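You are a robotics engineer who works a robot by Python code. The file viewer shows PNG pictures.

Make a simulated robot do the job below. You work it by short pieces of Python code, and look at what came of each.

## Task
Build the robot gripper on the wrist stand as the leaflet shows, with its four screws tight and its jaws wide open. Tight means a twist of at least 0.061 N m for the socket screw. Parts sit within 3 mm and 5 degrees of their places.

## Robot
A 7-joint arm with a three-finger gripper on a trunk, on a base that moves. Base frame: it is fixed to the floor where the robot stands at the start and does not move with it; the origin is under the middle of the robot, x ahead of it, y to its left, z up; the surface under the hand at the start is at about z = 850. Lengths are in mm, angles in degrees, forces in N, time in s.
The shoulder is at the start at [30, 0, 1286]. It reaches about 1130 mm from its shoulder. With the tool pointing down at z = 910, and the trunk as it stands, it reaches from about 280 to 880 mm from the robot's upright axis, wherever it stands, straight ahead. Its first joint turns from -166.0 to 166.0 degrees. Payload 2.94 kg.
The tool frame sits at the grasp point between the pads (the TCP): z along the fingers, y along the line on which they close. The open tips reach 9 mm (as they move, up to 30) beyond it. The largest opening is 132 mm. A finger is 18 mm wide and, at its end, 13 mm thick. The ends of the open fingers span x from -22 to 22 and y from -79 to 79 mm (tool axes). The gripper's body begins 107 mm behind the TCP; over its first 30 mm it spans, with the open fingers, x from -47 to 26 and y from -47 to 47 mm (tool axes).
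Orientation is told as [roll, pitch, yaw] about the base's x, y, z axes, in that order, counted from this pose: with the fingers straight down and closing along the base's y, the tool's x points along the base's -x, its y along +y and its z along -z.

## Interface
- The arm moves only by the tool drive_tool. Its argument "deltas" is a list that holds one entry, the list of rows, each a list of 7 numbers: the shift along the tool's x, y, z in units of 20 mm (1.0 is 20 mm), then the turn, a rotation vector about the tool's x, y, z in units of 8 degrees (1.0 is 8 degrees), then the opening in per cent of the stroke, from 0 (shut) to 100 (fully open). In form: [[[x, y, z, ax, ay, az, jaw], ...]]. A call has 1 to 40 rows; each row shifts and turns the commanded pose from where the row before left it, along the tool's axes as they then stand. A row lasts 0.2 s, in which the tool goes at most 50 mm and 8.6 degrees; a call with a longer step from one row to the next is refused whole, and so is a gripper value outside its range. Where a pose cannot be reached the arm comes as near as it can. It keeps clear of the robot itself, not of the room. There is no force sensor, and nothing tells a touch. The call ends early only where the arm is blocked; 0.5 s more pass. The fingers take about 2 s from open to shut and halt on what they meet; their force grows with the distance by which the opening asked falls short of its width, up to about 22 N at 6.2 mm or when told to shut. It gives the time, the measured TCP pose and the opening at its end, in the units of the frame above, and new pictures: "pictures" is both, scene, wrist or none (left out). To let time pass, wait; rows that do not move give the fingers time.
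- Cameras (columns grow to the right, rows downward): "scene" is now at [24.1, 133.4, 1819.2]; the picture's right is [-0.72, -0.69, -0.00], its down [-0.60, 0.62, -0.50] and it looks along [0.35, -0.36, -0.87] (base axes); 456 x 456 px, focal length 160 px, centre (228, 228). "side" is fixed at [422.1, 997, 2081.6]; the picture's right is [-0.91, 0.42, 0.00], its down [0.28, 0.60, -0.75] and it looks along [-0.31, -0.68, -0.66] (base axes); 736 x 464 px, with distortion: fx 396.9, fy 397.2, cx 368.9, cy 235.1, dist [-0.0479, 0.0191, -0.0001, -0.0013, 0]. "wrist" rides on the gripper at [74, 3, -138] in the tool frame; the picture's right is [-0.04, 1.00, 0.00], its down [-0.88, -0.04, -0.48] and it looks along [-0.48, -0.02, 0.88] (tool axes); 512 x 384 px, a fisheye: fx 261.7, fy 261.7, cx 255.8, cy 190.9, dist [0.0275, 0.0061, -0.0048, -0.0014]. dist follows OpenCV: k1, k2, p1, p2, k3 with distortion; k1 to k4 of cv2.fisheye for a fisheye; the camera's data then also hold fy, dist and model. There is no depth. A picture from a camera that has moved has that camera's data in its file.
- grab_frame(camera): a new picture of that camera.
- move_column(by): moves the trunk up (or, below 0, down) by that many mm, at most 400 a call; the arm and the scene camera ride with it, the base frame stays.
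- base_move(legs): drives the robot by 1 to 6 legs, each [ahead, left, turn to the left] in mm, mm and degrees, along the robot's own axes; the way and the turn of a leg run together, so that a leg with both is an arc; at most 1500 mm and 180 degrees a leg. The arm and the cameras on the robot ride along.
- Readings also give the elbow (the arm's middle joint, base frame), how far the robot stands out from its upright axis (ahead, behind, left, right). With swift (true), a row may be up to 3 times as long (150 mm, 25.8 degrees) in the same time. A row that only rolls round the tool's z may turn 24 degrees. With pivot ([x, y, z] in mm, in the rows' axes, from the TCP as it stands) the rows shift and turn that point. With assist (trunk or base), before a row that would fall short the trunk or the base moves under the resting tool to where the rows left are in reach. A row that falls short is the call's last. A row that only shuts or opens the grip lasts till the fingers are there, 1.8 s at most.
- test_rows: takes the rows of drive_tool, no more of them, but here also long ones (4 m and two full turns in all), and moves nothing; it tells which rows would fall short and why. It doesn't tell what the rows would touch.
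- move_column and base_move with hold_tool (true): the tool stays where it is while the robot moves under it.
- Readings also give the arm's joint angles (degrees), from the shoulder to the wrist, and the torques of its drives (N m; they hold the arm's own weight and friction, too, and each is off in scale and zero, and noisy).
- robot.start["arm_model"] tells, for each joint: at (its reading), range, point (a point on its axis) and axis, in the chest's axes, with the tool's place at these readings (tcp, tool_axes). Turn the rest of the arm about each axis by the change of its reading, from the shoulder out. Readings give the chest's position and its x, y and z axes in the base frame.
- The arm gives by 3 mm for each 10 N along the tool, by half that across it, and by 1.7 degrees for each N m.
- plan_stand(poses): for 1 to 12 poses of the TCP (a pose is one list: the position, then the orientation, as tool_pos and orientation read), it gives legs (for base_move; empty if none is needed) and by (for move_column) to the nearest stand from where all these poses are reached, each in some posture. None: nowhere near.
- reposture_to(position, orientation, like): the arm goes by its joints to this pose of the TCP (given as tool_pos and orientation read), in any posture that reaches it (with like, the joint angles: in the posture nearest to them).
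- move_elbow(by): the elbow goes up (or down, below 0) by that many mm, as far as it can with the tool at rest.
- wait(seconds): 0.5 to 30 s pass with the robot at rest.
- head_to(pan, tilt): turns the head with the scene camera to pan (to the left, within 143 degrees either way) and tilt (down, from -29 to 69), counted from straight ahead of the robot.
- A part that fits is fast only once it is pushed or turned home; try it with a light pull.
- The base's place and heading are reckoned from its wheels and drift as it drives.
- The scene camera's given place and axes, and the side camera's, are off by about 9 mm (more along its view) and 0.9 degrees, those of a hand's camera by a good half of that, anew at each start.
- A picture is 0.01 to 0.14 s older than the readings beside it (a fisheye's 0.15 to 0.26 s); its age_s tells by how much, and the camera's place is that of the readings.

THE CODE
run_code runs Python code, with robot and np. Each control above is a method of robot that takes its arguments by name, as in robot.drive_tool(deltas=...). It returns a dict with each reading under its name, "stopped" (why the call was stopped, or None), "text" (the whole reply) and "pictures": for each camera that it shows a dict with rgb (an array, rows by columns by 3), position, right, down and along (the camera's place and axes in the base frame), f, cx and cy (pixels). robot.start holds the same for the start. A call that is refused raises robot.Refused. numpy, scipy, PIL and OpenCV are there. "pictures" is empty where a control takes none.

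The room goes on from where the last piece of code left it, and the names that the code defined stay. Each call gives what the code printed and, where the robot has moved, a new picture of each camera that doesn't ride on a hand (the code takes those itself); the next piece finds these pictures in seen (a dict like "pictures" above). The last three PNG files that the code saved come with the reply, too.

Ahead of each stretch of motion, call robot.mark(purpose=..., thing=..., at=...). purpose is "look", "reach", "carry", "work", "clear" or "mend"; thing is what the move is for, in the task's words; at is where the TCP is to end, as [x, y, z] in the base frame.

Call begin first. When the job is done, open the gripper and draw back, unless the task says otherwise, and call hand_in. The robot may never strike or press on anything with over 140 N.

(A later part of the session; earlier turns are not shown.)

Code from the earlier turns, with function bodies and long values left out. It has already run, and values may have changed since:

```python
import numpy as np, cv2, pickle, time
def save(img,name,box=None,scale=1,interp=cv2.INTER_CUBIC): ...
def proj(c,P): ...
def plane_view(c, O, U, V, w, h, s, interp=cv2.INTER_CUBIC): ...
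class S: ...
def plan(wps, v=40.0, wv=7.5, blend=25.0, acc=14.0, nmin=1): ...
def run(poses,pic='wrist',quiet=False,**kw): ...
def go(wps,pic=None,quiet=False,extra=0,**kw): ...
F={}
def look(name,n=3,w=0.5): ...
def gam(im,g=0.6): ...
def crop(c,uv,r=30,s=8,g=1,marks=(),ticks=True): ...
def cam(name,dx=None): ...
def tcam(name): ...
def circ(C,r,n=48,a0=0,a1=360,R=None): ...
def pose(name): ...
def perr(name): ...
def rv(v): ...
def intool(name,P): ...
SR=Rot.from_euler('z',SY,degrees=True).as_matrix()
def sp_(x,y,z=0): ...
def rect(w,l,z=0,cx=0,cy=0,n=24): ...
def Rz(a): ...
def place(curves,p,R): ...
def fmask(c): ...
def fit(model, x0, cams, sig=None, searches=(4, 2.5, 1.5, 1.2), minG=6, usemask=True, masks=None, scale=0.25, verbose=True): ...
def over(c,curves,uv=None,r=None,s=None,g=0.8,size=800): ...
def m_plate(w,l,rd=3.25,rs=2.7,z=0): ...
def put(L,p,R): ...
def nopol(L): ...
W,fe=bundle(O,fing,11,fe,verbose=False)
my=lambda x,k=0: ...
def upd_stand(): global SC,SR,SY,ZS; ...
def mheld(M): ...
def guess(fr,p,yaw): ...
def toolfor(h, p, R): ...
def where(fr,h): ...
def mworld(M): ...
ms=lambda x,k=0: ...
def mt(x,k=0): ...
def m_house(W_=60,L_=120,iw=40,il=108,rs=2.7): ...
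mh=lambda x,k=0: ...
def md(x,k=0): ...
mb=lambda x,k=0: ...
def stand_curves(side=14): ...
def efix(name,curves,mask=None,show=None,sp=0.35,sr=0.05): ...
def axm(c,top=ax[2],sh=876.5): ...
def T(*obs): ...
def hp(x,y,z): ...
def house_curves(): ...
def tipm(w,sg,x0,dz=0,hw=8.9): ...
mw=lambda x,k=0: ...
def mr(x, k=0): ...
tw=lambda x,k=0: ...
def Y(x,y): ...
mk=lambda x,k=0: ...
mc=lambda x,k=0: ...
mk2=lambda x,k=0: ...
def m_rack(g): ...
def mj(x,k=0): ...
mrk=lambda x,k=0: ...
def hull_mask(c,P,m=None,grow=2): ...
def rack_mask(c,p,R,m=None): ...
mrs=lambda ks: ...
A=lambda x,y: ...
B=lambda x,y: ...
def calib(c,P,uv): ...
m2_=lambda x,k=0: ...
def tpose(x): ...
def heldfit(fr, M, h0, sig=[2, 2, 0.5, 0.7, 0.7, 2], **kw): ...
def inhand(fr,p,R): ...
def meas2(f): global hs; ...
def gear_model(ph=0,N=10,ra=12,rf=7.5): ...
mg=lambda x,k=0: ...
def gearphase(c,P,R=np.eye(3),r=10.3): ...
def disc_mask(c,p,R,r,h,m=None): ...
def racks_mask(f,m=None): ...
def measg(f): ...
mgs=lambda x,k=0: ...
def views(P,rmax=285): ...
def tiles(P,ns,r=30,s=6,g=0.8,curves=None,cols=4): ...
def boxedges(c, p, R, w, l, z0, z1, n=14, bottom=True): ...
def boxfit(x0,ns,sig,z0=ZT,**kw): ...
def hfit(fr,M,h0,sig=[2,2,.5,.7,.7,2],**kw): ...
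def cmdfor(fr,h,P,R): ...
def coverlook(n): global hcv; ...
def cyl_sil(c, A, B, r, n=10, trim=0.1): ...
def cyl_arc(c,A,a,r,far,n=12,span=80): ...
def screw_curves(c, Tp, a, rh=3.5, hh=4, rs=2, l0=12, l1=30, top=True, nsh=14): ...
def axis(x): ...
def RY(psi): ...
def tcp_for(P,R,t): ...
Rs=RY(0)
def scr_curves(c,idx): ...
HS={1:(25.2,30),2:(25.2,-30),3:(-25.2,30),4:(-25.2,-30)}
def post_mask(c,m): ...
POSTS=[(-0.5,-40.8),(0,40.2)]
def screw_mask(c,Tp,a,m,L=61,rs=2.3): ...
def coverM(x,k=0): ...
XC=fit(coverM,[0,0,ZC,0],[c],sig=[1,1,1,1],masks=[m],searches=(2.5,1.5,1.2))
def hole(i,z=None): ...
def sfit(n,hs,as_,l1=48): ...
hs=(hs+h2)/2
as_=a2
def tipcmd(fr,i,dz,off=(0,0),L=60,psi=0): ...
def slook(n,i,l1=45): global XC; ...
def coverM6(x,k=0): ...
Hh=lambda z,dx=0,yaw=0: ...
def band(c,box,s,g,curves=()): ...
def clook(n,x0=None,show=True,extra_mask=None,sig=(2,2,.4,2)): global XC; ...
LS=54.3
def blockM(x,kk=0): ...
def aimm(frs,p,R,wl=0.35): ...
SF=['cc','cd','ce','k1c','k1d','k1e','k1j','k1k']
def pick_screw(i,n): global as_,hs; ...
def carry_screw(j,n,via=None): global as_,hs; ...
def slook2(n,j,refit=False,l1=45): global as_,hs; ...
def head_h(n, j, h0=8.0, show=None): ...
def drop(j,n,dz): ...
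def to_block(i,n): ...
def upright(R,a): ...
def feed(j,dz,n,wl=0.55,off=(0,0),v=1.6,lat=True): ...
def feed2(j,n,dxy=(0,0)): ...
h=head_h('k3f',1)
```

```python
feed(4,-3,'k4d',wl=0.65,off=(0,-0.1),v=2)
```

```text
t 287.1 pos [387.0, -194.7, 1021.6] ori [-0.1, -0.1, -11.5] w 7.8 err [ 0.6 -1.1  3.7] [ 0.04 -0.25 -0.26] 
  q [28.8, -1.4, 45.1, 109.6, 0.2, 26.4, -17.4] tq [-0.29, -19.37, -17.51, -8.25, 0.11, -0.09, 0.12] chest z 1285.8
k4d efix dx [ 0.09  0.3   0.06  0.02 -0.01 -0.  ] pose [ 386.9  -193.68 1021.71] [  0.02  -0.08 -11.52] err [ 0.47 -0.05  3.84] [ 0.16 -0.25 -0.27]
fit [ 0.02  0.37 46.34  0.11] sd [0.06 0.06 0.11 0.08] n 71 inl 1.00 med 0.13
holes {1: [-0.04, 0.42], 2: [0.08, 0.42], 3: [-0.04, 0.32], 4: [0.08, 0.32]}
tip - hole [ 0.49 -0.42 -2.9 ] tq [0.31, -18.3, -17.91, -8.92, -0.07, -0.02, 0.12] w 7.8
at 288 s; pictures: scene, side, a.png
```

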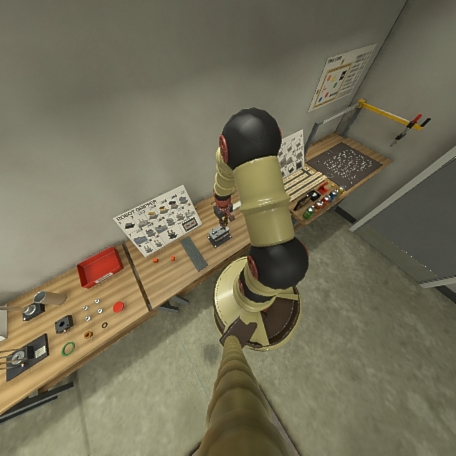

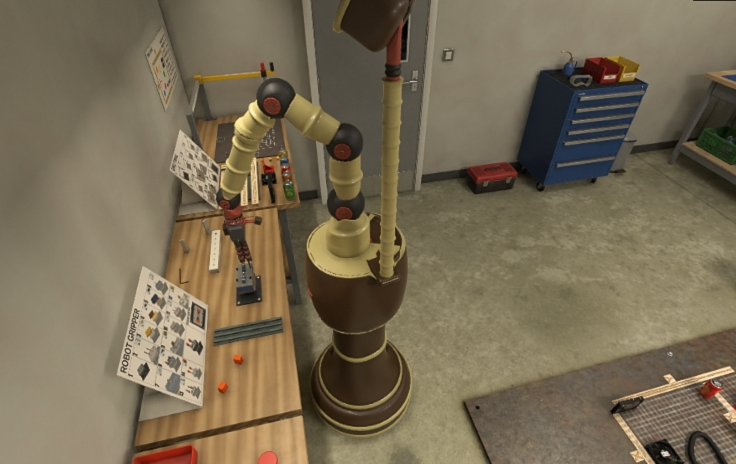

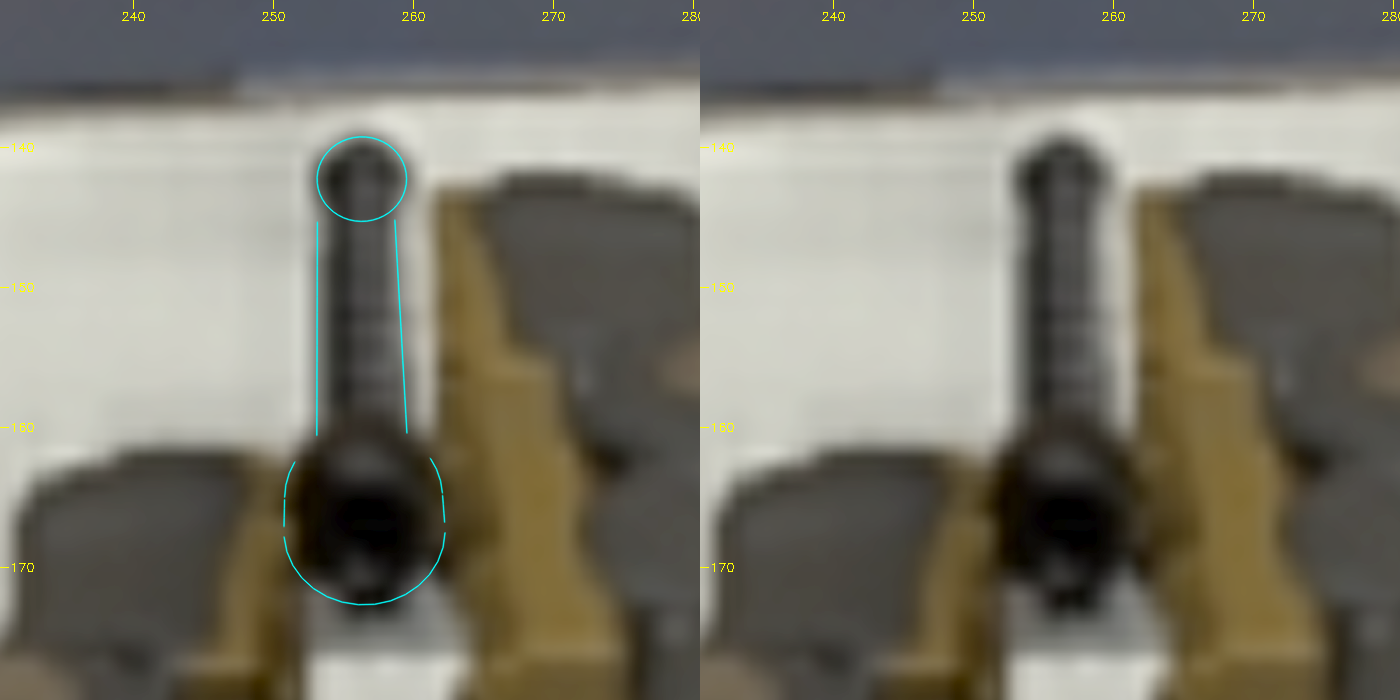

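```python
def feed2(j,n,dxy=(0,0)):
    t0=np.array(S.last['joint torques'])
    go([(S.p+SR@np.array([dxy[0],dxy[1],-6.5]),None,0)],v=2,acc=2,extra=1)
    slook2(n,j); SF.append(n); P,R_=pose(n); dz=(P+R_@(hs+LS*as_)-hole(j))[2]; dt=np.array(S.last['joint torques'])-t0
    return dt[1]+dt[2]<3 and dz<-7.2 and S.w>7
if feed2(4,'k4e',(-0.35,0.1)):
    drop(4,'k4f',-15); save(crop(cam('k4f'),(270,170),100,5,0.7),'b.png')
```

```text
t 288.8 pos [385.1, -194.9, 1014.8] ori [-0.1, -0.1, -11.5] w 7.8 err [-1.  -1.4  3.4] [ 0.04 -0.25 -0.26] 
  q [28.9, -0.7, 45.7, 109.3, 0.2, 25.5, -17.6] tq [0.49, -19.55, -18.38, -8.41, 0.04, -0.12, 0.01] chest z 1285.8
k4e efix dx [ 0.54  0.88 -0.05  0.04 -0.04 -0.01] pose [ 385.81 -194.19 1014.76] [  0.06  -0.12 -11.61] err [-0.3  -0.73  3.4 ] [ 0.19 -0.29 -0.36]
fit [ 0.02  0.18 46.54  0.06] sd [0.07 0.05 0.11 0.08] n 64 inl 1.00 med 0.11
holes {1: [-0.01, 0.21], 2: [0.05, 0.21], 3: [-0.01, 0.16], 4: [0.05, 0.16]}
tip - hole [ -0.4   -0.91 -10.05] tq [0.29, -18.31, -17.48, -8.44, -0.06, 0.11, -0.05] w 7.8
t 290.4 pos [385.5, -194.3, 1000.7] ori [-0.1, -0.1, -11.5] w 7.8 err [-0.4 -0.9  4.3] [ 0.04 -0.25 -0.26] 
  q [28.9, 0.7, 46.7, 108.7, 0.2, 23.6, -17.5] tq [0.38, -19.74, -17.27, -7.82, 0.13, 0.01, -0.11] chest z 1285.8
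k4f efix dx [-0.3   0.24 -0.19  0.01 -0.   -0.01] pose [ 385.42 -193.85  999.95] [ -0.03  -0.05 -11.56] err [-0.5  -0.43  3.58] [ 0.11 -0.21 -0.31]
fit [-0.1   0.52 46.57  0.01] sd [0.07 0.06 0.11 0.08] n 54 inl 0.98 med 0.10
holes {1: [-0.11, 0.53], 2: [-0.1, 0.53], 3: [-0.11, 0.52], 4: [-0.1, 0.52]}
head [ 9.28  0.03 -0.22]
at 292 s; pictures: scene, side, a.png, b.png
```

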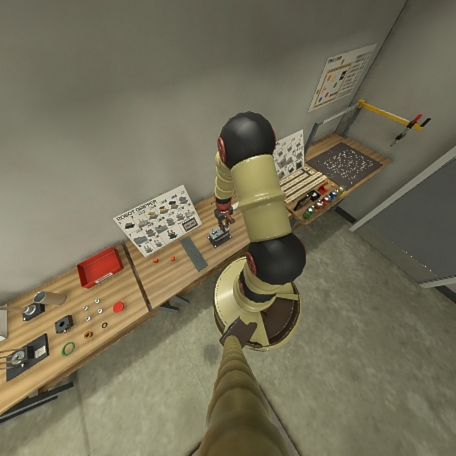

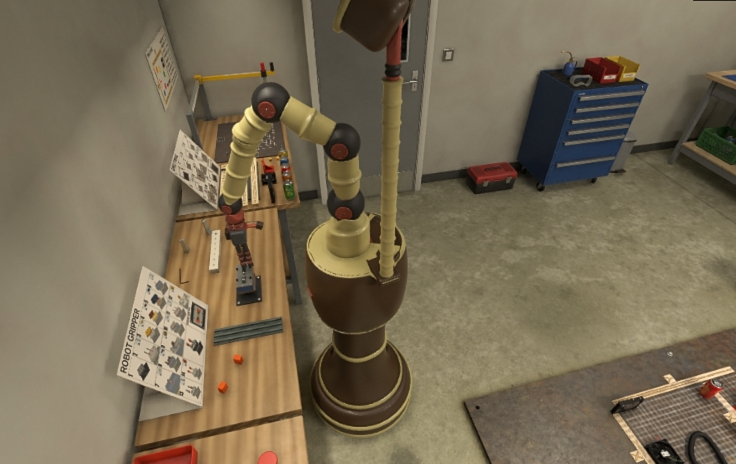

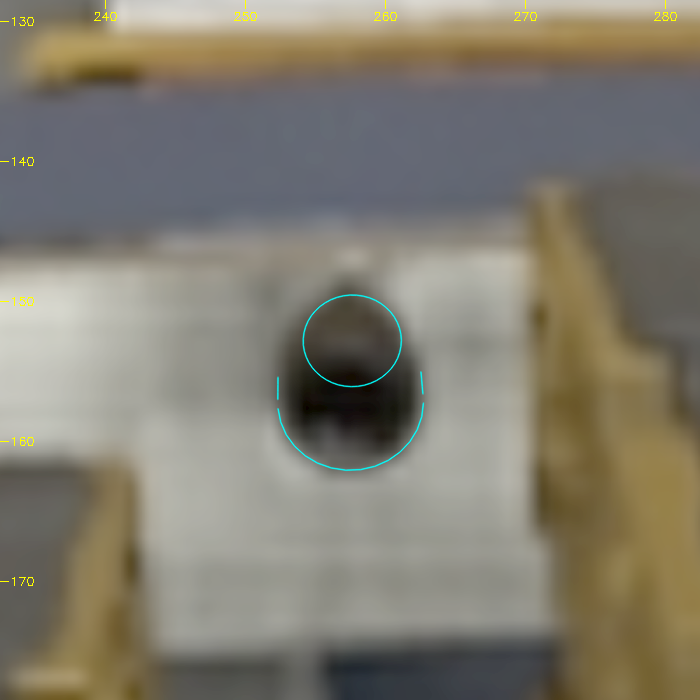

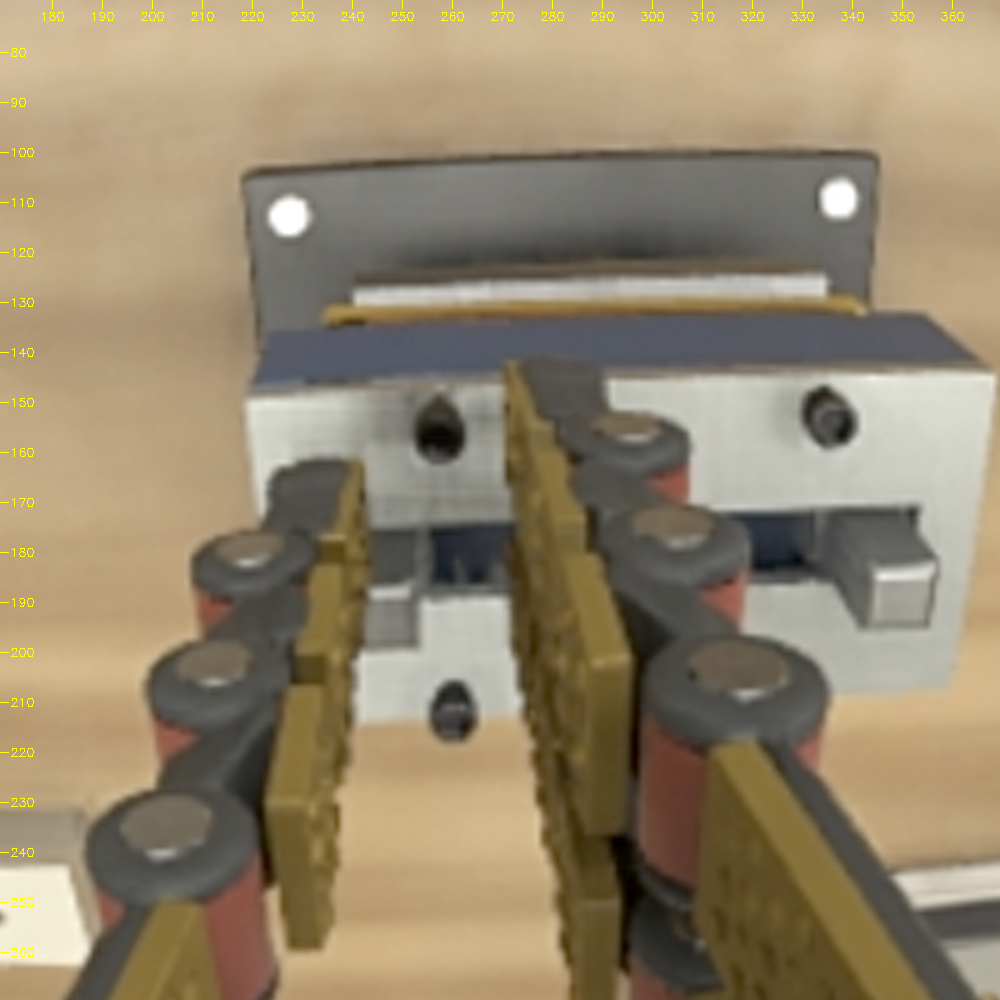

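```python
def pv(n,x,y0,y1,z0,z1,s=16):
    tc=tcam(n); im=plane_view(tc,[x,(y0+y1)/2,(z0+z1)/2],[0,1,0],[0,0,1],y1-y0,z1-z0,s).copy(); im=gam(im,0.7)
    for y in range(int(y0),int(y1)+1):
        if y%5==0: px=int((y-y0)*s); cv2.line(im,(px,0),(px,im.shape[0]),(0,255,255),1); cv2.putText(im,str(y),(px+2,14),0,.45,(255,255,0),1)
    for z in range(int(z0),int(z1)+1):
        if z%5==0: py=int((z-z0)*s); cv2.line(im,(0,py),(im.shape[1],py),(0,255,255),1); cv2.putText(im,str(z),(2,py-2),0,.45,(255,255,0),1)
    return im
print(F['k1b']['w'])
save(np.hstack([pv('k1b',9,-32,2,-22,38),pv('k1b',22,-2,32,-22,38)]),'a.png')
ns=['k1c','k1k','k3c','k3f','k2e','k4f']; cs=[cam(n) for n in ns]
for i in range(2):
    M=lambda x,k:put(rect(x[4],x[4],0,n=10),sp_(x[0],x[1],x[2]),SR@Rz(x[3]))
    x=fit(M,[*POSTS[i],65.3,0,10],cs,sig=[2,2,1,2,.3],searches=(2,1.2))
    save(np.hstack([over(c,M(x,0),size=260) for c in cs]),'b.png' if i==0 else 'c.png')
    POSTS[i]=(x[0],x[1])
```

```text
8.1
fit [ -0.13 -41.19  63.71   0.15  10.86] sd [0.05 0.05 0.15 0.39 0.04] n 204 inl 0.73 med 0.21
fit [-0.25 40.06 66.62 -0.04 10.68] sd [0.05 0.05 0.14 0.37 0.04] n 188 inl 0.73 med 0.19
at 292 s; pictures: a.png, b.png, c.png
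```

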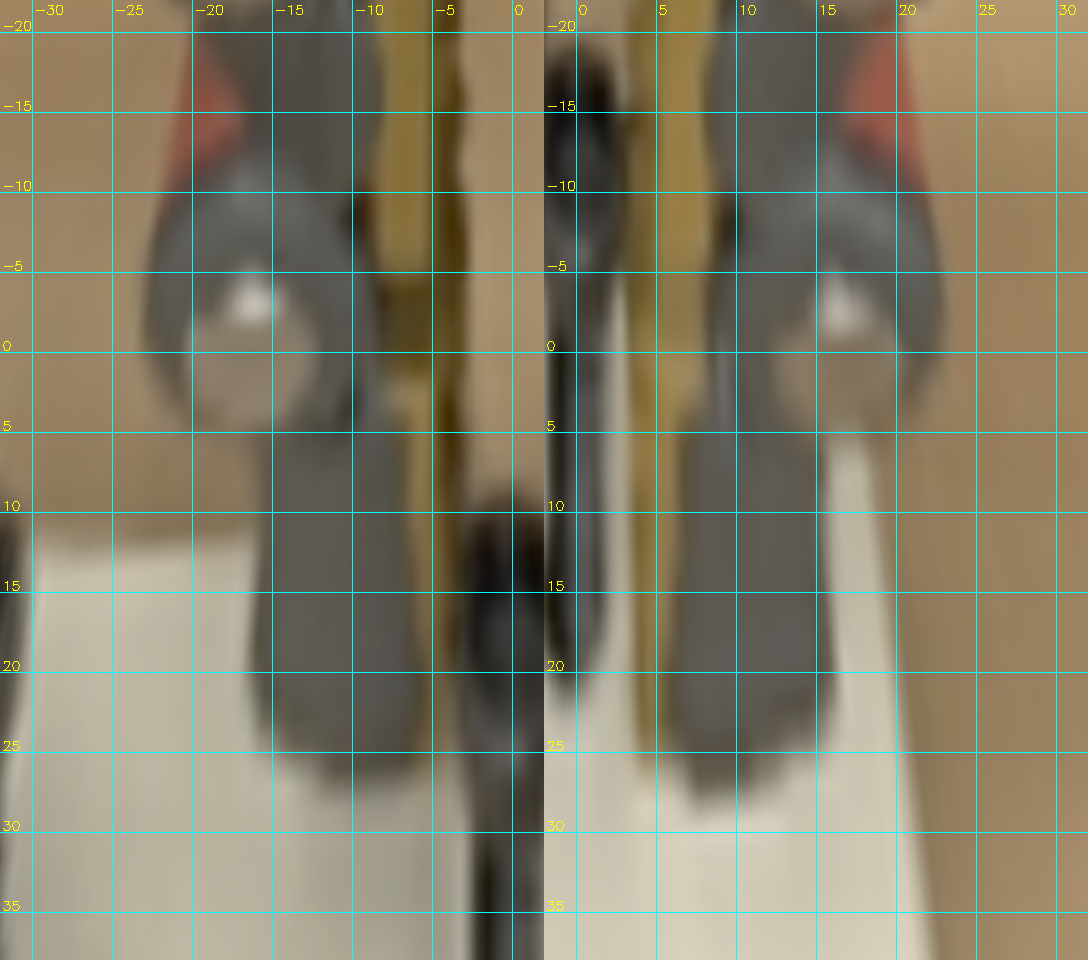

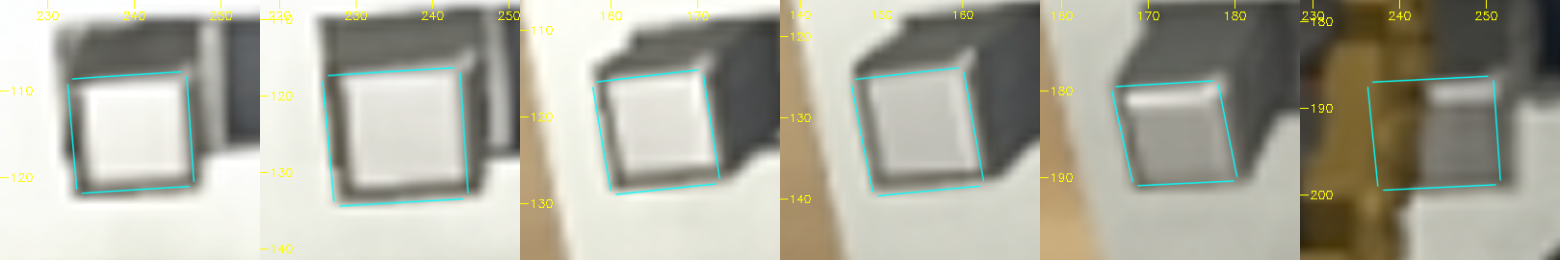

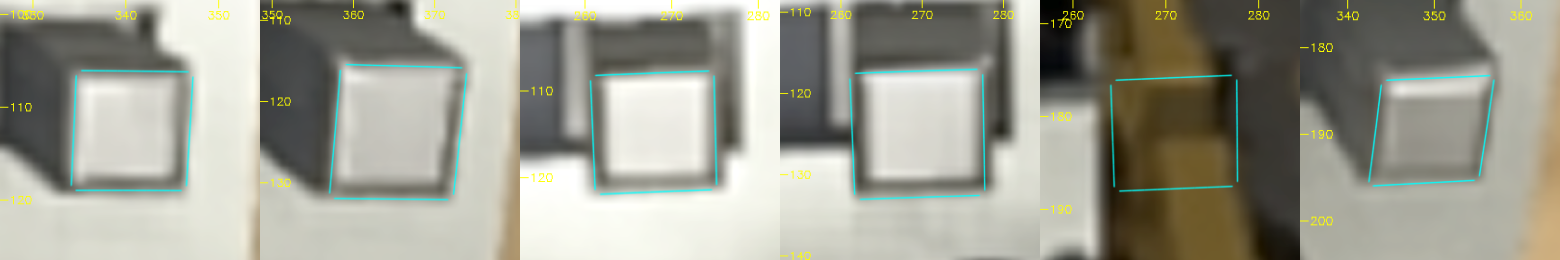

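```python
POSTS=[(-0.15,-40.8),(-0.2,40.3)]
def outline(x0,x1,y0,y1,st=0.5):
    xs=np.arange(x0,x1+1e-6,st); ys=np.arange(y0,y1+1e-6,st)
    return np.vstack([np.c_[xs,0*xs+y0],np.c_[xs,0*xs+y1],np.c_[0*ys+x0,ys],np.c_[0*ys+x1,ys]])
def clear(j,psi,px,w,th=12.5):
    h=w/2; Q=np.vstack([outline(-9,9,-h-th,-h),outline(4,22,h,h+th),outline(-22,-4,h,h+th)])-[px,0]
    R=(SR.T@RY(psi))[:2,:2]; P=Q@R.T+HS[j]; d=1e9
    for p in POSTS:
        q=np.abs(P-p)-6; d=min(d,(np.linalg.norm(np.maximum(q,0),axis=1)+np.minimum(q.max(1),0)).min())
    d=min(d,np.linalg.norm(P,axis=1).min()-3)
    for k in HS:
        if k!=j: d=min(d,np.linalg.norm(P-HS[k],axis=1).min()-3.7)
    return d
def ranges(j,px,w,mg):
    ps=np.arange(-200,170,1); ok=np.array([clear(j,p,px,w)>mg for p in ps]); out=[];s=None
    for p,o in zip(ps,ok):
        if o and s is None: s=p
        if not o and s is not None: out.append((int(s),int(p-1))); s=None
    if s is not None: out.append((int(s),int(ps[-1])))
    return [a for a in out if a[1]-a[0]>20]
for j,px in((4,-6.5),(3,-6.5),(1,6.5),(2,6.5)):
    print(j,px,'closed',ranges(j,px,8,1.2),'open12',ranges(j,px,12,1.2),'open12 touch',ranges(j,px,12,0),'px7.2',ranges(j,px*1.1,12,1.2))
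for kw in(dict(),dict(pivot=[-6.5,0,0]),dict(swift=True)):
    try: print(kw,robot.test_rows(deltas=[[[0,0,0,0,0,2.9,14]]*2],**kw)['text'][:300])
    except Exception as e: print(kw,'ERR',e)
```

```text
4 -6.5 closed [(-133, -85), (-45, 95)] open12 [(-45, 65)] open12 touch [(-132, -88), (-52, 92), (128, 152)] px7.2 [(-49, 68)]
3 -6.5 closed [(-188, -166), (-94, -53), (-8, 127)] open12 [(-187, -163), (-7, 92)] open12 touch [(-191, -160), (-91, -58), (-11, 122)] px7.2 [(-185, -163), (-9, 94)]
1 6.5 closed [(-194, -170), (-129, 10), (51, 95)] open12 [(-197, -172), (-110, 8)] open12 touch [(-200, -167), (-124, 13), (56, 93)] px7.2 [(-197, -174), (-110, 11)]
2 6.5 closed [(-96, 47), (84, 133)] open12 [(-84, 47), (96, 129)] open12 touch [(-152, -127), (-93, 53), (87, 132)] px7.2 [(-84, 50)]
{} every row is in reach
{'pivot': [-6.5, 0, 0]} every row is in reach
{'swift': True} every row is in reach
at 292 s; pictures: scene, side
```

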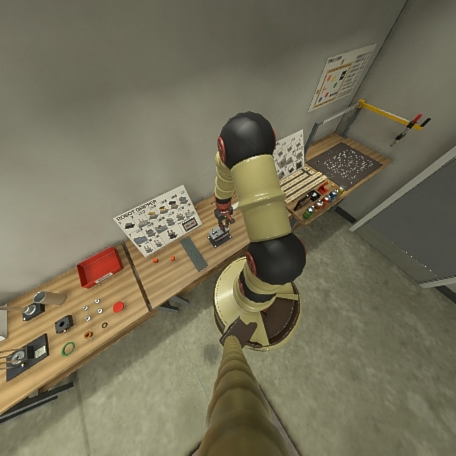

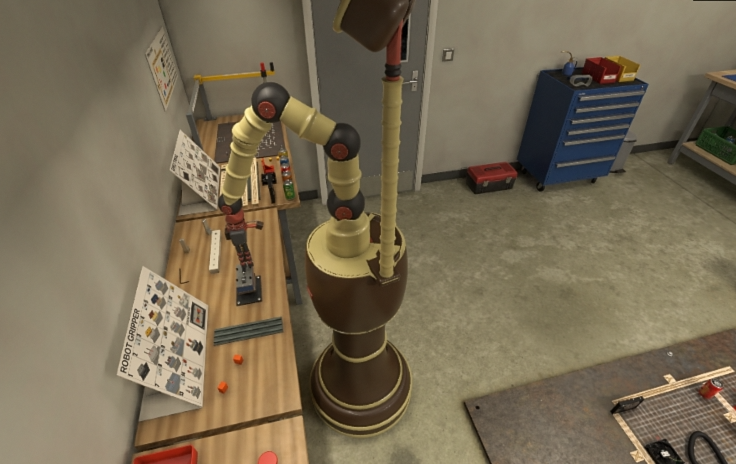

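```python
ZC=46.4
AX={j:sp_(HS[j][0],HS[j][1],ZC) for j in HS}      # thread axes at the cover's top
PX={1:6.5,2:6.5,3:-6.5,4:-6.5}; PS={4:(62,-43),3:(90,-5),1:(6,-104),2:(45,-75)}
E=np.array([np.r_[perr(f)] for f in SF]); EM=E.mean(0); print(EM,E.std(0))
ZP=26.6   # pad tip in the tool at the head's width
def spose(j,psi,h,e=None):
    # command for pad tips h above the cover, head on the pinch line
    e=EM if e is None else e; R=RY(psi)
    return AX[j]+[0,0,h]-R@np.array([PX[j],-0.15,ZP])-e[:3],rv(-e[3:])@R
robot.mark(purpose='work',thing='socket screw',at=[float(round(a)) for a in spose(4,62,4.5,np.zeros(6))[0]])
p1,R1=spose(4,62,24.5); p2,R2=spose(4,62,4.5)
ps=plan([(p1,R1,9)],v=40,wv=8.4,acc=25); p0,R0_=S.p.copy(),S.R.copy(); S.p,S.R=p1,R1
ps+=plan([(p2,R2,9)],v=8,acc=5); S.p,S.R=p0,R0_
run(ps+[ps[-1]],pic=None)
look('t0'); save(F['t0']['rgb'],'b.png',scale=2)
c=cam('t0'); save(over(c,coverM(XC)+[circ(AX[j]+[0,0,8.8],3.8) for j in HS],size=1100),'a.png')
```

```text
[ 0.15 -0.03  3.33  0.13 -0.18 -0.15] [0.39 0.49 0.65 0.12 0.08 0.1 ]
t 294.8 pos [376.7, -198.5, 980.0] ori [0.1, -0.1, 50.6] w 11.9 err [ 0.8 -1.3  4.2] [ 0.27 -0.16 -0.12] 
  q [30.0, 2.4, 48.0, 108.3, 0.3, 21.2, -81.0] tq [-0.64, -20.38, -17.38, -6.35, -0.11, -0.04, 0.08] chest z 1285.8
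at 295 s; pictures: scene, side, b.png, a.png
```

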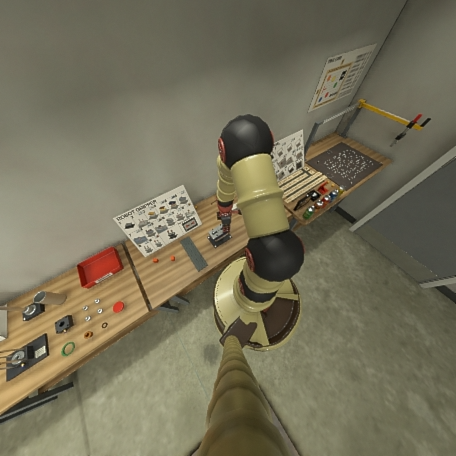

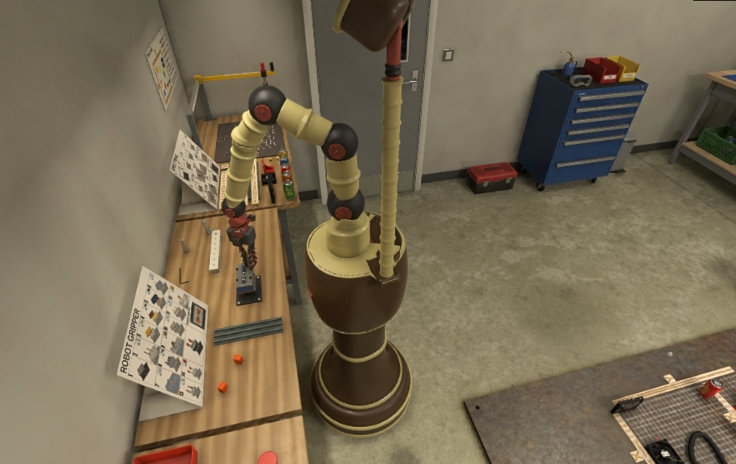

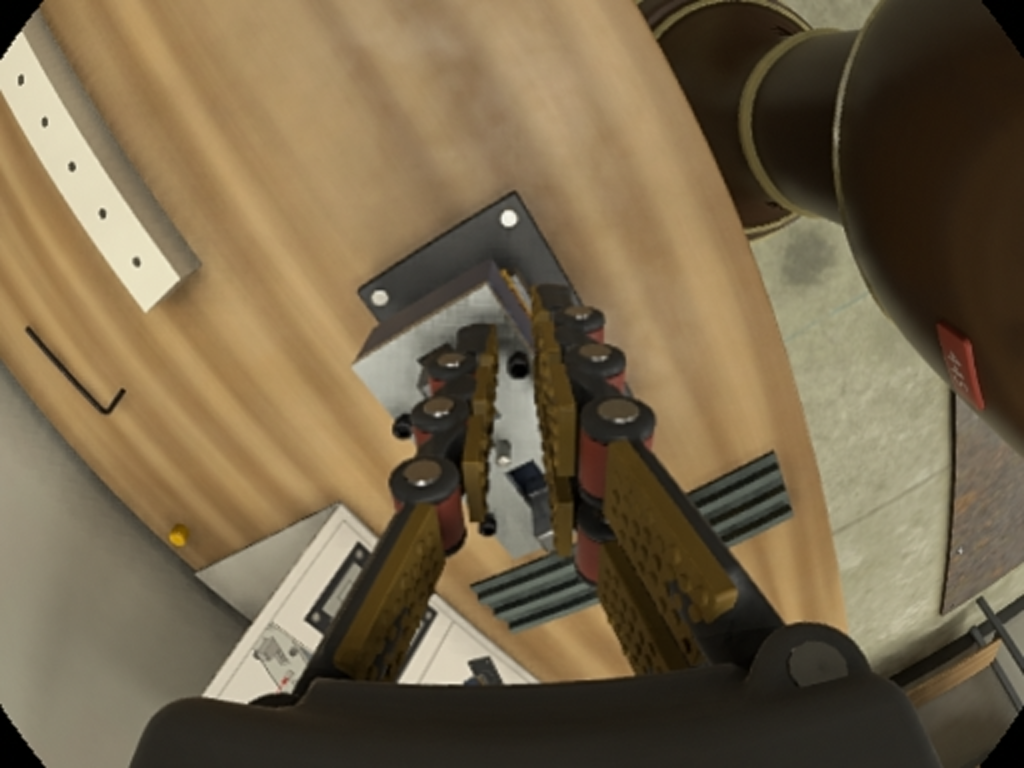

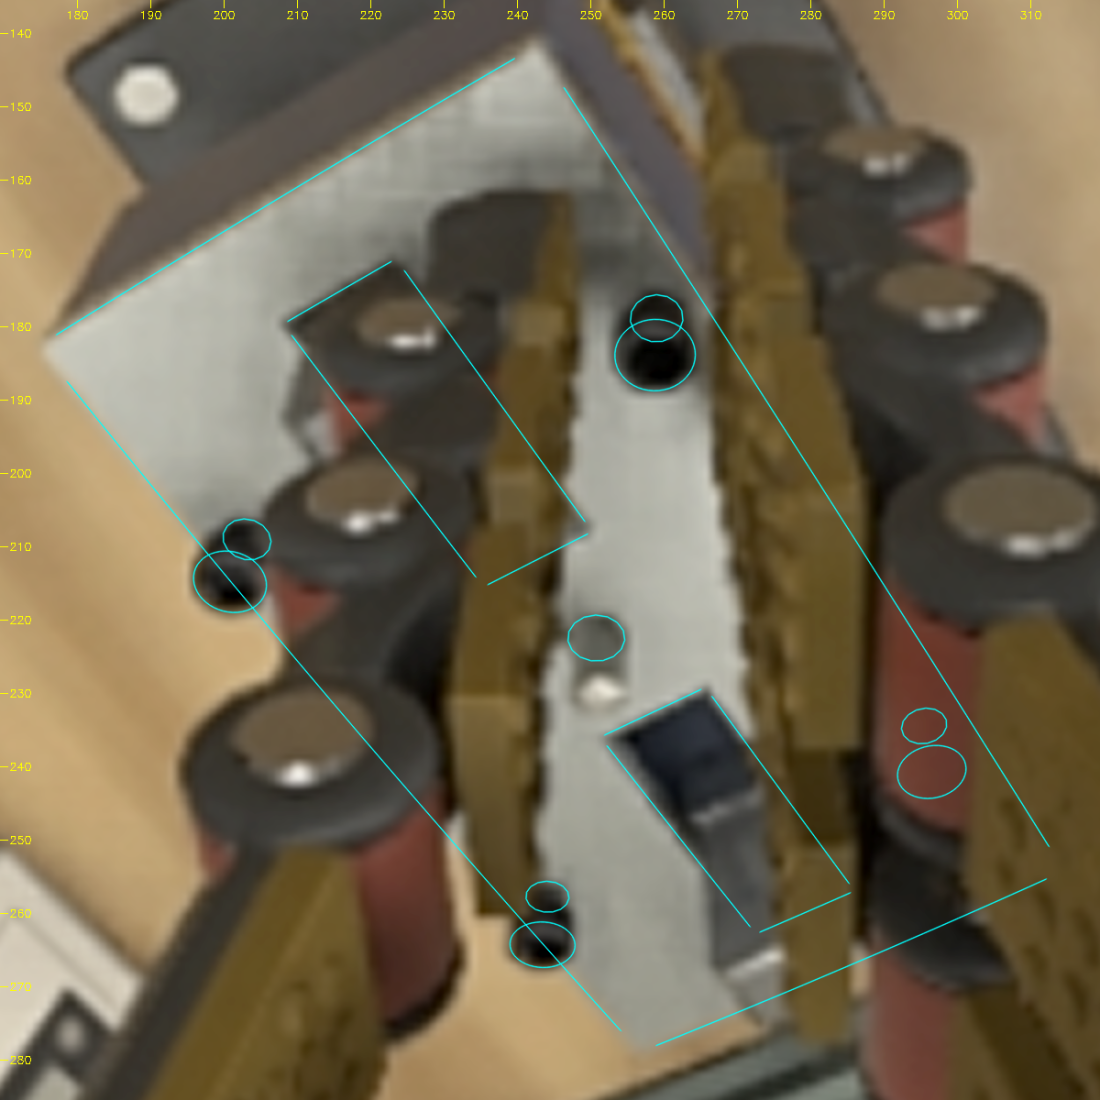

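```python
def arc(j,a,b,h0,h1,jaw,step=18,e=None):
    n=int(np.ceil(abs(b-a)/step)); 
    # slow first and last row
    w=np.ones(n+1); w[0]=w[-1]=0.55; t=np.cumsum(w)/w.sum()
    return [(*spose(j,a+(b-a)*s,h0+(h1-h0)*s,e),jaw) for s in t]
def tfix(n):
    c=cam(n); m=post_mask(c,fmask(c))
    for j in HS: m=hull_mask(c,np.vstack([circ(hole(j,z),4.5,12) for z in(ZC,ZC+9.5)]),m)
    body=hull_mask(c,np.vstack([np.vstack(put(rect(62,122),sp_(0,0,z),SR)) for z in(ZC,5)]),m.copy())
    B=[(circ(W[b],3.9,20),-1) for b in('b1','b2','b3','b4')]
    B=[q for q in B if body[tuple(np.clip(np.round(proj(c,q[0].mean(0))).astype(int)[::-1],0,[383,511]))]==0]
    cv=coverM(XC)
    dx=fit(lambda x,k:[((q[0] if isinstance(q,tuple) else q)-c['P']-x[:3])@rv(x[3:])+c['P'] if not isinstance(q,tuple) else ((q[0]-c['P']-x[:3])@rv(x[3:])+c['P'],q[1]) for q in cv+B],np.zeros(6),[c],sig=[.5,.5,.4,.06,.06,.06],masks=[m],searches=(2.5,1.5,1.2),verbose=False)
    F[n]['dx']=F[n].get('dx',np.zeros(6))+dx
def head_at(n,j,h0):
    c=cam(n)
    def M(x,k): 
        Tp=AX[j]+[0,0,x[0]]+c['R']@np.array([x[1],x[2],0]); return [cyl_arc(c,Tp,axis([0,0]),3.84,True,14,50)]
    return fit(M,[h0,0,0],[c],sig=[10,.02,.5],usemask=False,searches=(2.5,1.5,1.2),minG=4,verbose=False)
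HH={j:8.8 for j in HS}
def tlook(n,j,show='a.png',upd=True):
    look(n); tfix(n); x=head_at(n,j,HH[j]); t=intool(n,AX[j])
    if upd: HH[j]=x[0]
    print(n,'axis in tool',t,'tips above cover %.2f'%(t[2]-ZP),'head h %.2f'%x[0],'w',S.w,'err',*perr(n),'tq',S.last['joint torques'])
    if show:
        c=cam(n); q=proj(c,AX[j]+[0,0,5]); save(np.hstack([crop(c,q,20,16,0.55,[proj(c,circ(AX[j]+[0,0,x[0]],3.84)),proj(c,circ(AX[j],2.7))]),crop(c,q,20,16,0.55)]),show)
XC=np.array([-0.15,0.42,46.4,0.15])
tfix('t0'); print('t0',intool('t0',AX[4]),head_at('t0',4,8.8),*perr('t0'))
e=EM.copy(); e[:3]=0.5*EM[:3]+0.5*perr('t0')[0]
a,b=PS[4]
ps=[(*spose(4,a,4.5,e),9),(*spose(4,a,4.5,e),0)]+arc(4,a,b,4.5,3.7,0,e=e)
run(ps+[ps[-1]],pic=None,swift=True)
tlook('t1',4)
```

```text
t0 [-6.51  1.05 31.34] [ 8.73 -0.   -0.29] [ 1.15 -0.86  3.57] [ 0.25 -0.05 -0.13]
t 298.5 pos [375.9, -186.5, 979.5] ori [-0.2, -0.3, -54.3] w 8.0 err [-0.1  0.   4.7] [-0.23 -0.19 -0.02] 
  q [28.3, 1.7, 48.4, 109.4, -0.8, 20.3, 26.8] tq [-0.04, -16.42, -15.15, -5.91, -0.09, 0.02, 0.04] chest z 1285.9
t1 axis in tool [-7.88 -0.19 31.46] tips above cover 4.86 head h 7.77 w 7.5 err [-0.24  0.71  4.59] [ 0.14 -0.46 -0.4 ] tq [-0.55, -16.5, -16.02, -6.18, -0.2, 0.07, 0.05]
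at 299 s; pictures: scene, side, a.png
```

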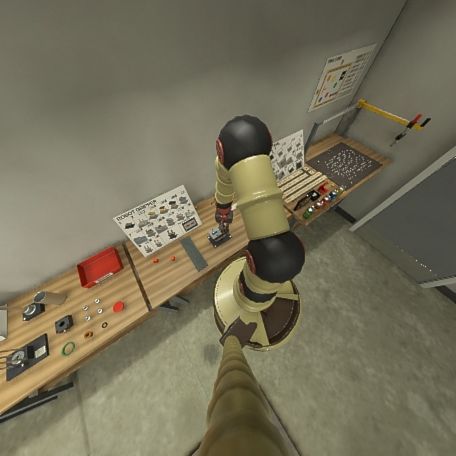

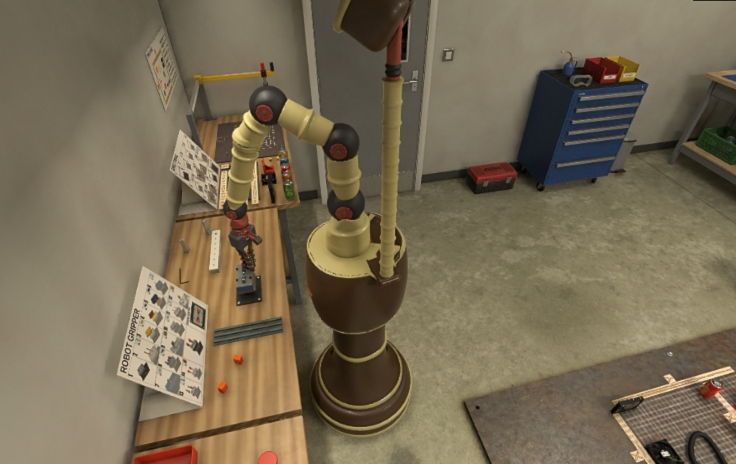

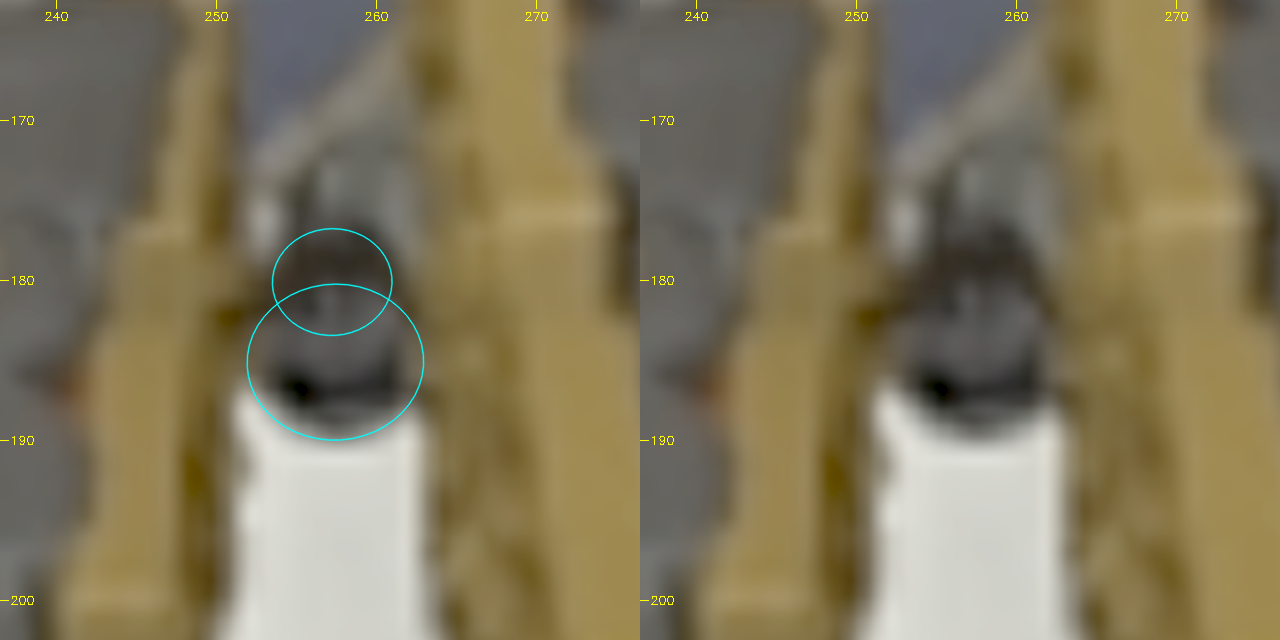

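```python
def arc(j,a,b,h0,h1,jaw,e=None,mx=24.):
    n=3
    while True:
        w=np.ones(n); w[0]=w[-1]=0.7
        if abs(b-a)/w.sum()<=mx: break
        n+=1
    t=np.cumsum(w)/w.sum()
    return [(*spose(j,a+(b-a)*s,h0+(h1-h0)*s,e),jaw) for s in t]
NS={j:0 for j in HS}; NS[4]=1
def strokes(j,n,h,dh=0.2,push=0.3,e=None,back=True):
    a,b=PS[j]; ps=[(*spose(j,a,h,e),9)]
    for k in range(n):
        ps+=[(*spose(j,a,h,e),0)]+arc(j,a,b,h,h-dh-push,0,e)
        if k<n-1 or back:
            ps+=[(*spose(j,b,h-dh-push,e),9)]+arc(j,b,a,h-dh-push,h-dh,9,e)
        h-=dh; NS[j]+=1
    assert len(ps)<=40,len(ps)
    return run(ps,pic=None,swift=True)
a,b=PS[4]
run([(S.p,S.R,9)]+arc(4,b,a,3.7,4.0,9),pic=None,swift=True,quiet=True)
tlook('t2',4,show='b.png')
strokes(4,3,4.0)
tlook('t3',4)
```

```text
t2 axis in tool [-6.68 -0.2  29.96] tips above cover 3.36 head h 8.57 w 11.6 err [ 0.15 -0.07  2.72] [ 0.    0.11 -0.18] tq [-0.45, -19.89, -17.86, -7.27, 0.0, -0.06, 0.08]
t 311.7 pos [374.4, -196.2, 977.6] ori [0.2, -0.2, 50.6] w 12.6 err [-1.5  1.   2.9] [ 0.41 -0.15 -0.12] 
  q [30.1, 2.5, 46.8, 109.5, 0.8, 21.1, -81.6] tq [0.03, -20.57, -16.8, -6.71, -0.1, -0.02, -0.01] chest z 1280.1
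t3 axis in tool [-6.57 -1.2  29.52] tips above cover 2.92 head h 7.88 w 12.6 err [-0.68  0.46  2.84] [ 0.39 -0.13 -0.22] tq [-0.65, -19.18, -17.33, -7.18, -0.06, 0.05, 0.17]
at 312 s; pictures: scene, side, b.png, a.png
```

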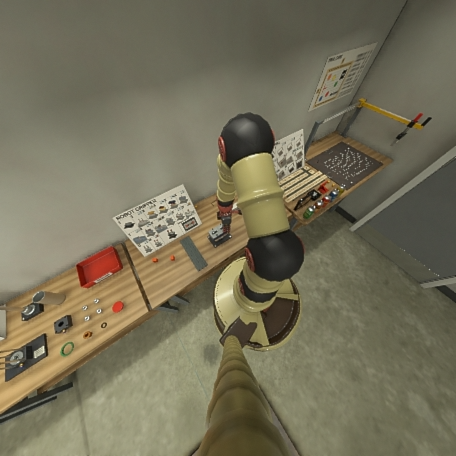

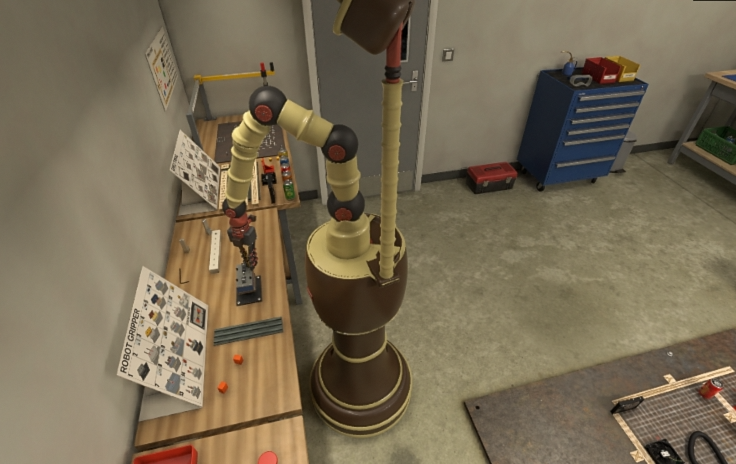

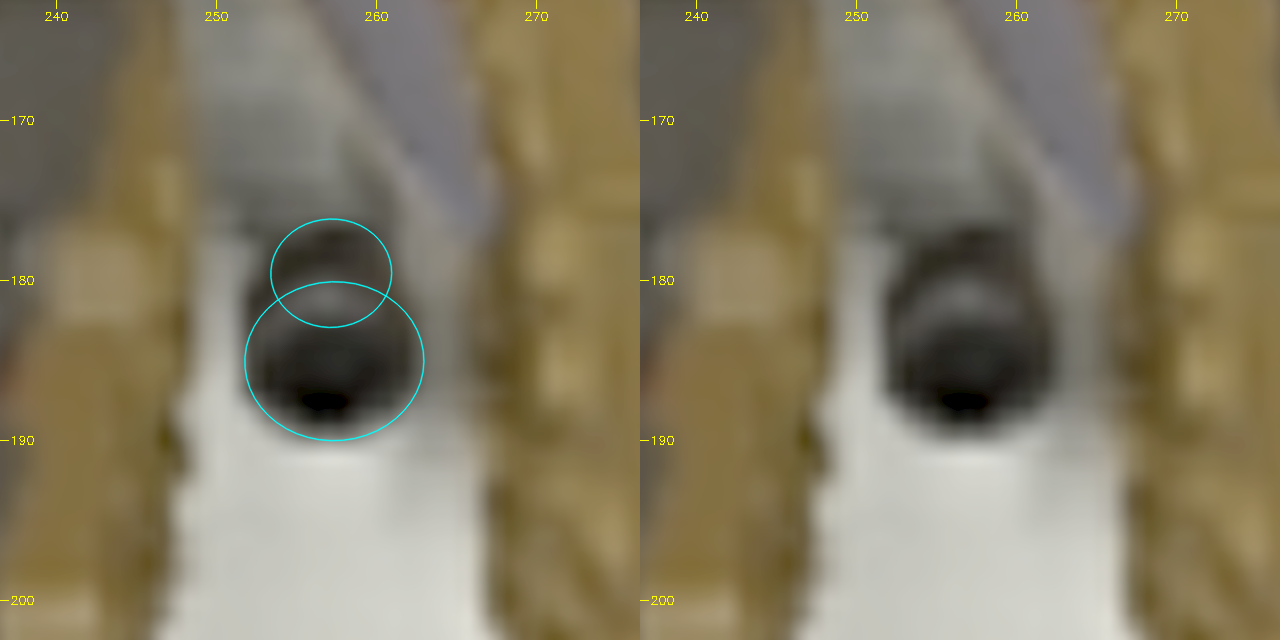

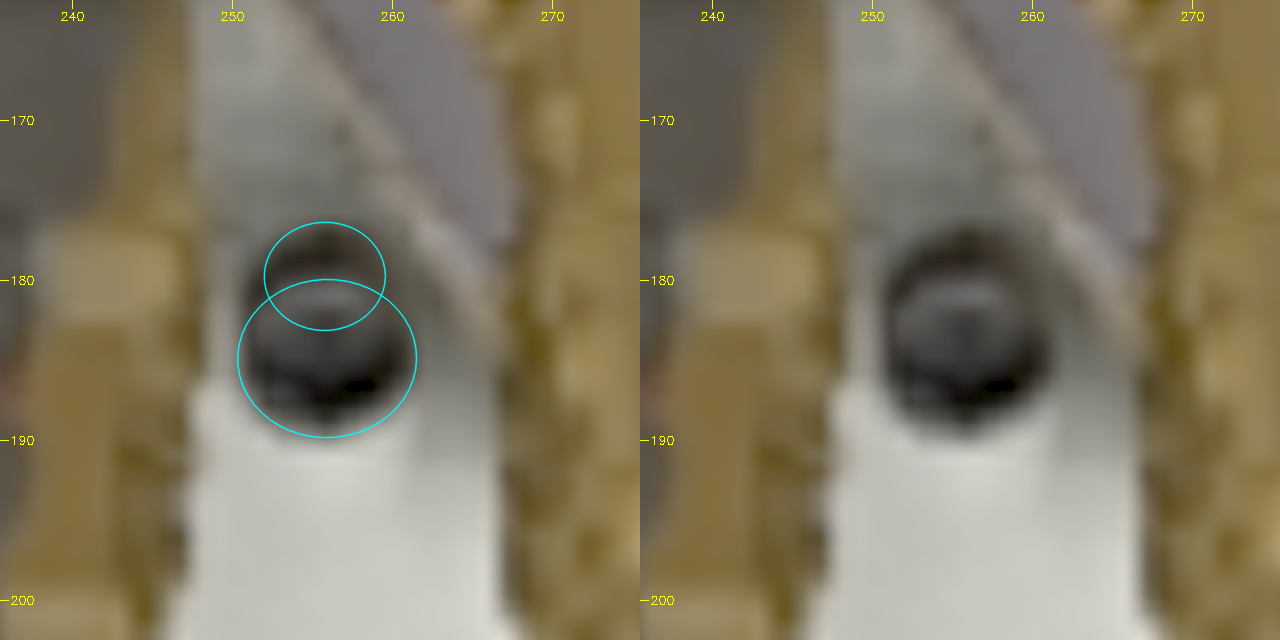

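```python
EM=np.array([0.15,-0.05,3.1,0.17,-0.15,-0.15])
cnt=[4]
def rundown(j,ncalls,hmin=1.5,show='a.png'):
    a,b=PS[j]; dh=abs(a-b)/360*0.7; per=3 if len(arc(j,a,b,0,0,0))<=5 else 2
    for k in range(ncalls):
        h=max(HH[j]-4.6,hmin+per*dh*0.6)
        r=strokes(j,per,h,dh=dh if h>hmin+per*dh*0.6+0.01 else dh*0.6,push=0.1); HH[j]-=per*dh
        if r['stopped']: return False
    n='t%d'%cnt[0]; cnt[0]+=1; print('expected',HH[j],'strokes',NS[j]); tlook(n,j,show=show); return True
rundown(4,2,show='b.png'); rundown(4,2)
```

```text
t 323.0 pos [375.8, -197.5, 977.8] ori [-0.2, 0.1, 50.8] w 12.6 err [-0.1 -0.3  3.6] [-0.03 -0.24  0.08] 
  q [29.8, 3.2, 46.0, 110.1, -0.6, 20.4, -80.1] tq [-0.21, -19.4, -17.12, -7.11, -0.06, 0.05, -0.05] chest z 1280.1
t 333.8 pos [375.3, -197.3, 977.1] ori [0.0, -0.1, 50.8] w 11.2 err [-0.6 -0.1  3.6] [ 0.25 -0.21  0.08] 
  q [29.9, 3.7, 45.4, 110.4, 0.4, 20.4, -80.9] tq [-0.61, -18.69, -16.29, -7.26, 0.07, -0.15, 0.0] chest z 1280.1
expected 6.655612888177587 strokes 10
t4 axis in tool [-6.04 -1.37 28.16] tips above cover 1.56 head h 5.99 w 11.2 err [-0.55  1.07  2.59] [ 0.2  -0.24 -0.28] tq [-0.05, -19.47, -16.24, -6.14, 0.13, 0.0, 0.07]
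t 345.0 pos [374.8, -197.5, 977.1] ori [0.0, 0.0, 50.7] w 11.2 err [-1.1 -0.3  4.1] [ 0.17 -0.15 -0.02] 
  q [29.9, 3.6, 44.5, 111.2, 0.1, 20.6, -80.7] tq [-0.76, -18.8, -16.68, -7.15, -0.08, 0.14, 0.0] chest z 1275.5
t 355.2 pos [374.2, -195.8, 977.3] ori [0.0, 0.0, 50.9] w 12.2 err [-1.7  1.4  4.3] [ 0.17 -0.15  0.18] 
  q [29.9, 3.7, 44.1, 111.5, 0.0, 20.5, -80.8] tq [0.23, -19.12, -16.86, -7.47, 0.12, 0.21, 0.01] chest z 1275.5
expected 4.763606555263767 strokes 16
t5 axis in tool [-7.53 -2.33 28.48] tips above cover 1.88 head h 3.14 w 12.2 err [-2.13  0.55  3.5 ] [ 0.12 -0.06 -0.06] tq [-0.24, -19.22, -16.96, -7.06, -0.12, 0.09, -0.01]
at 356 s; pictures: scene, side, b.png, a.png
```

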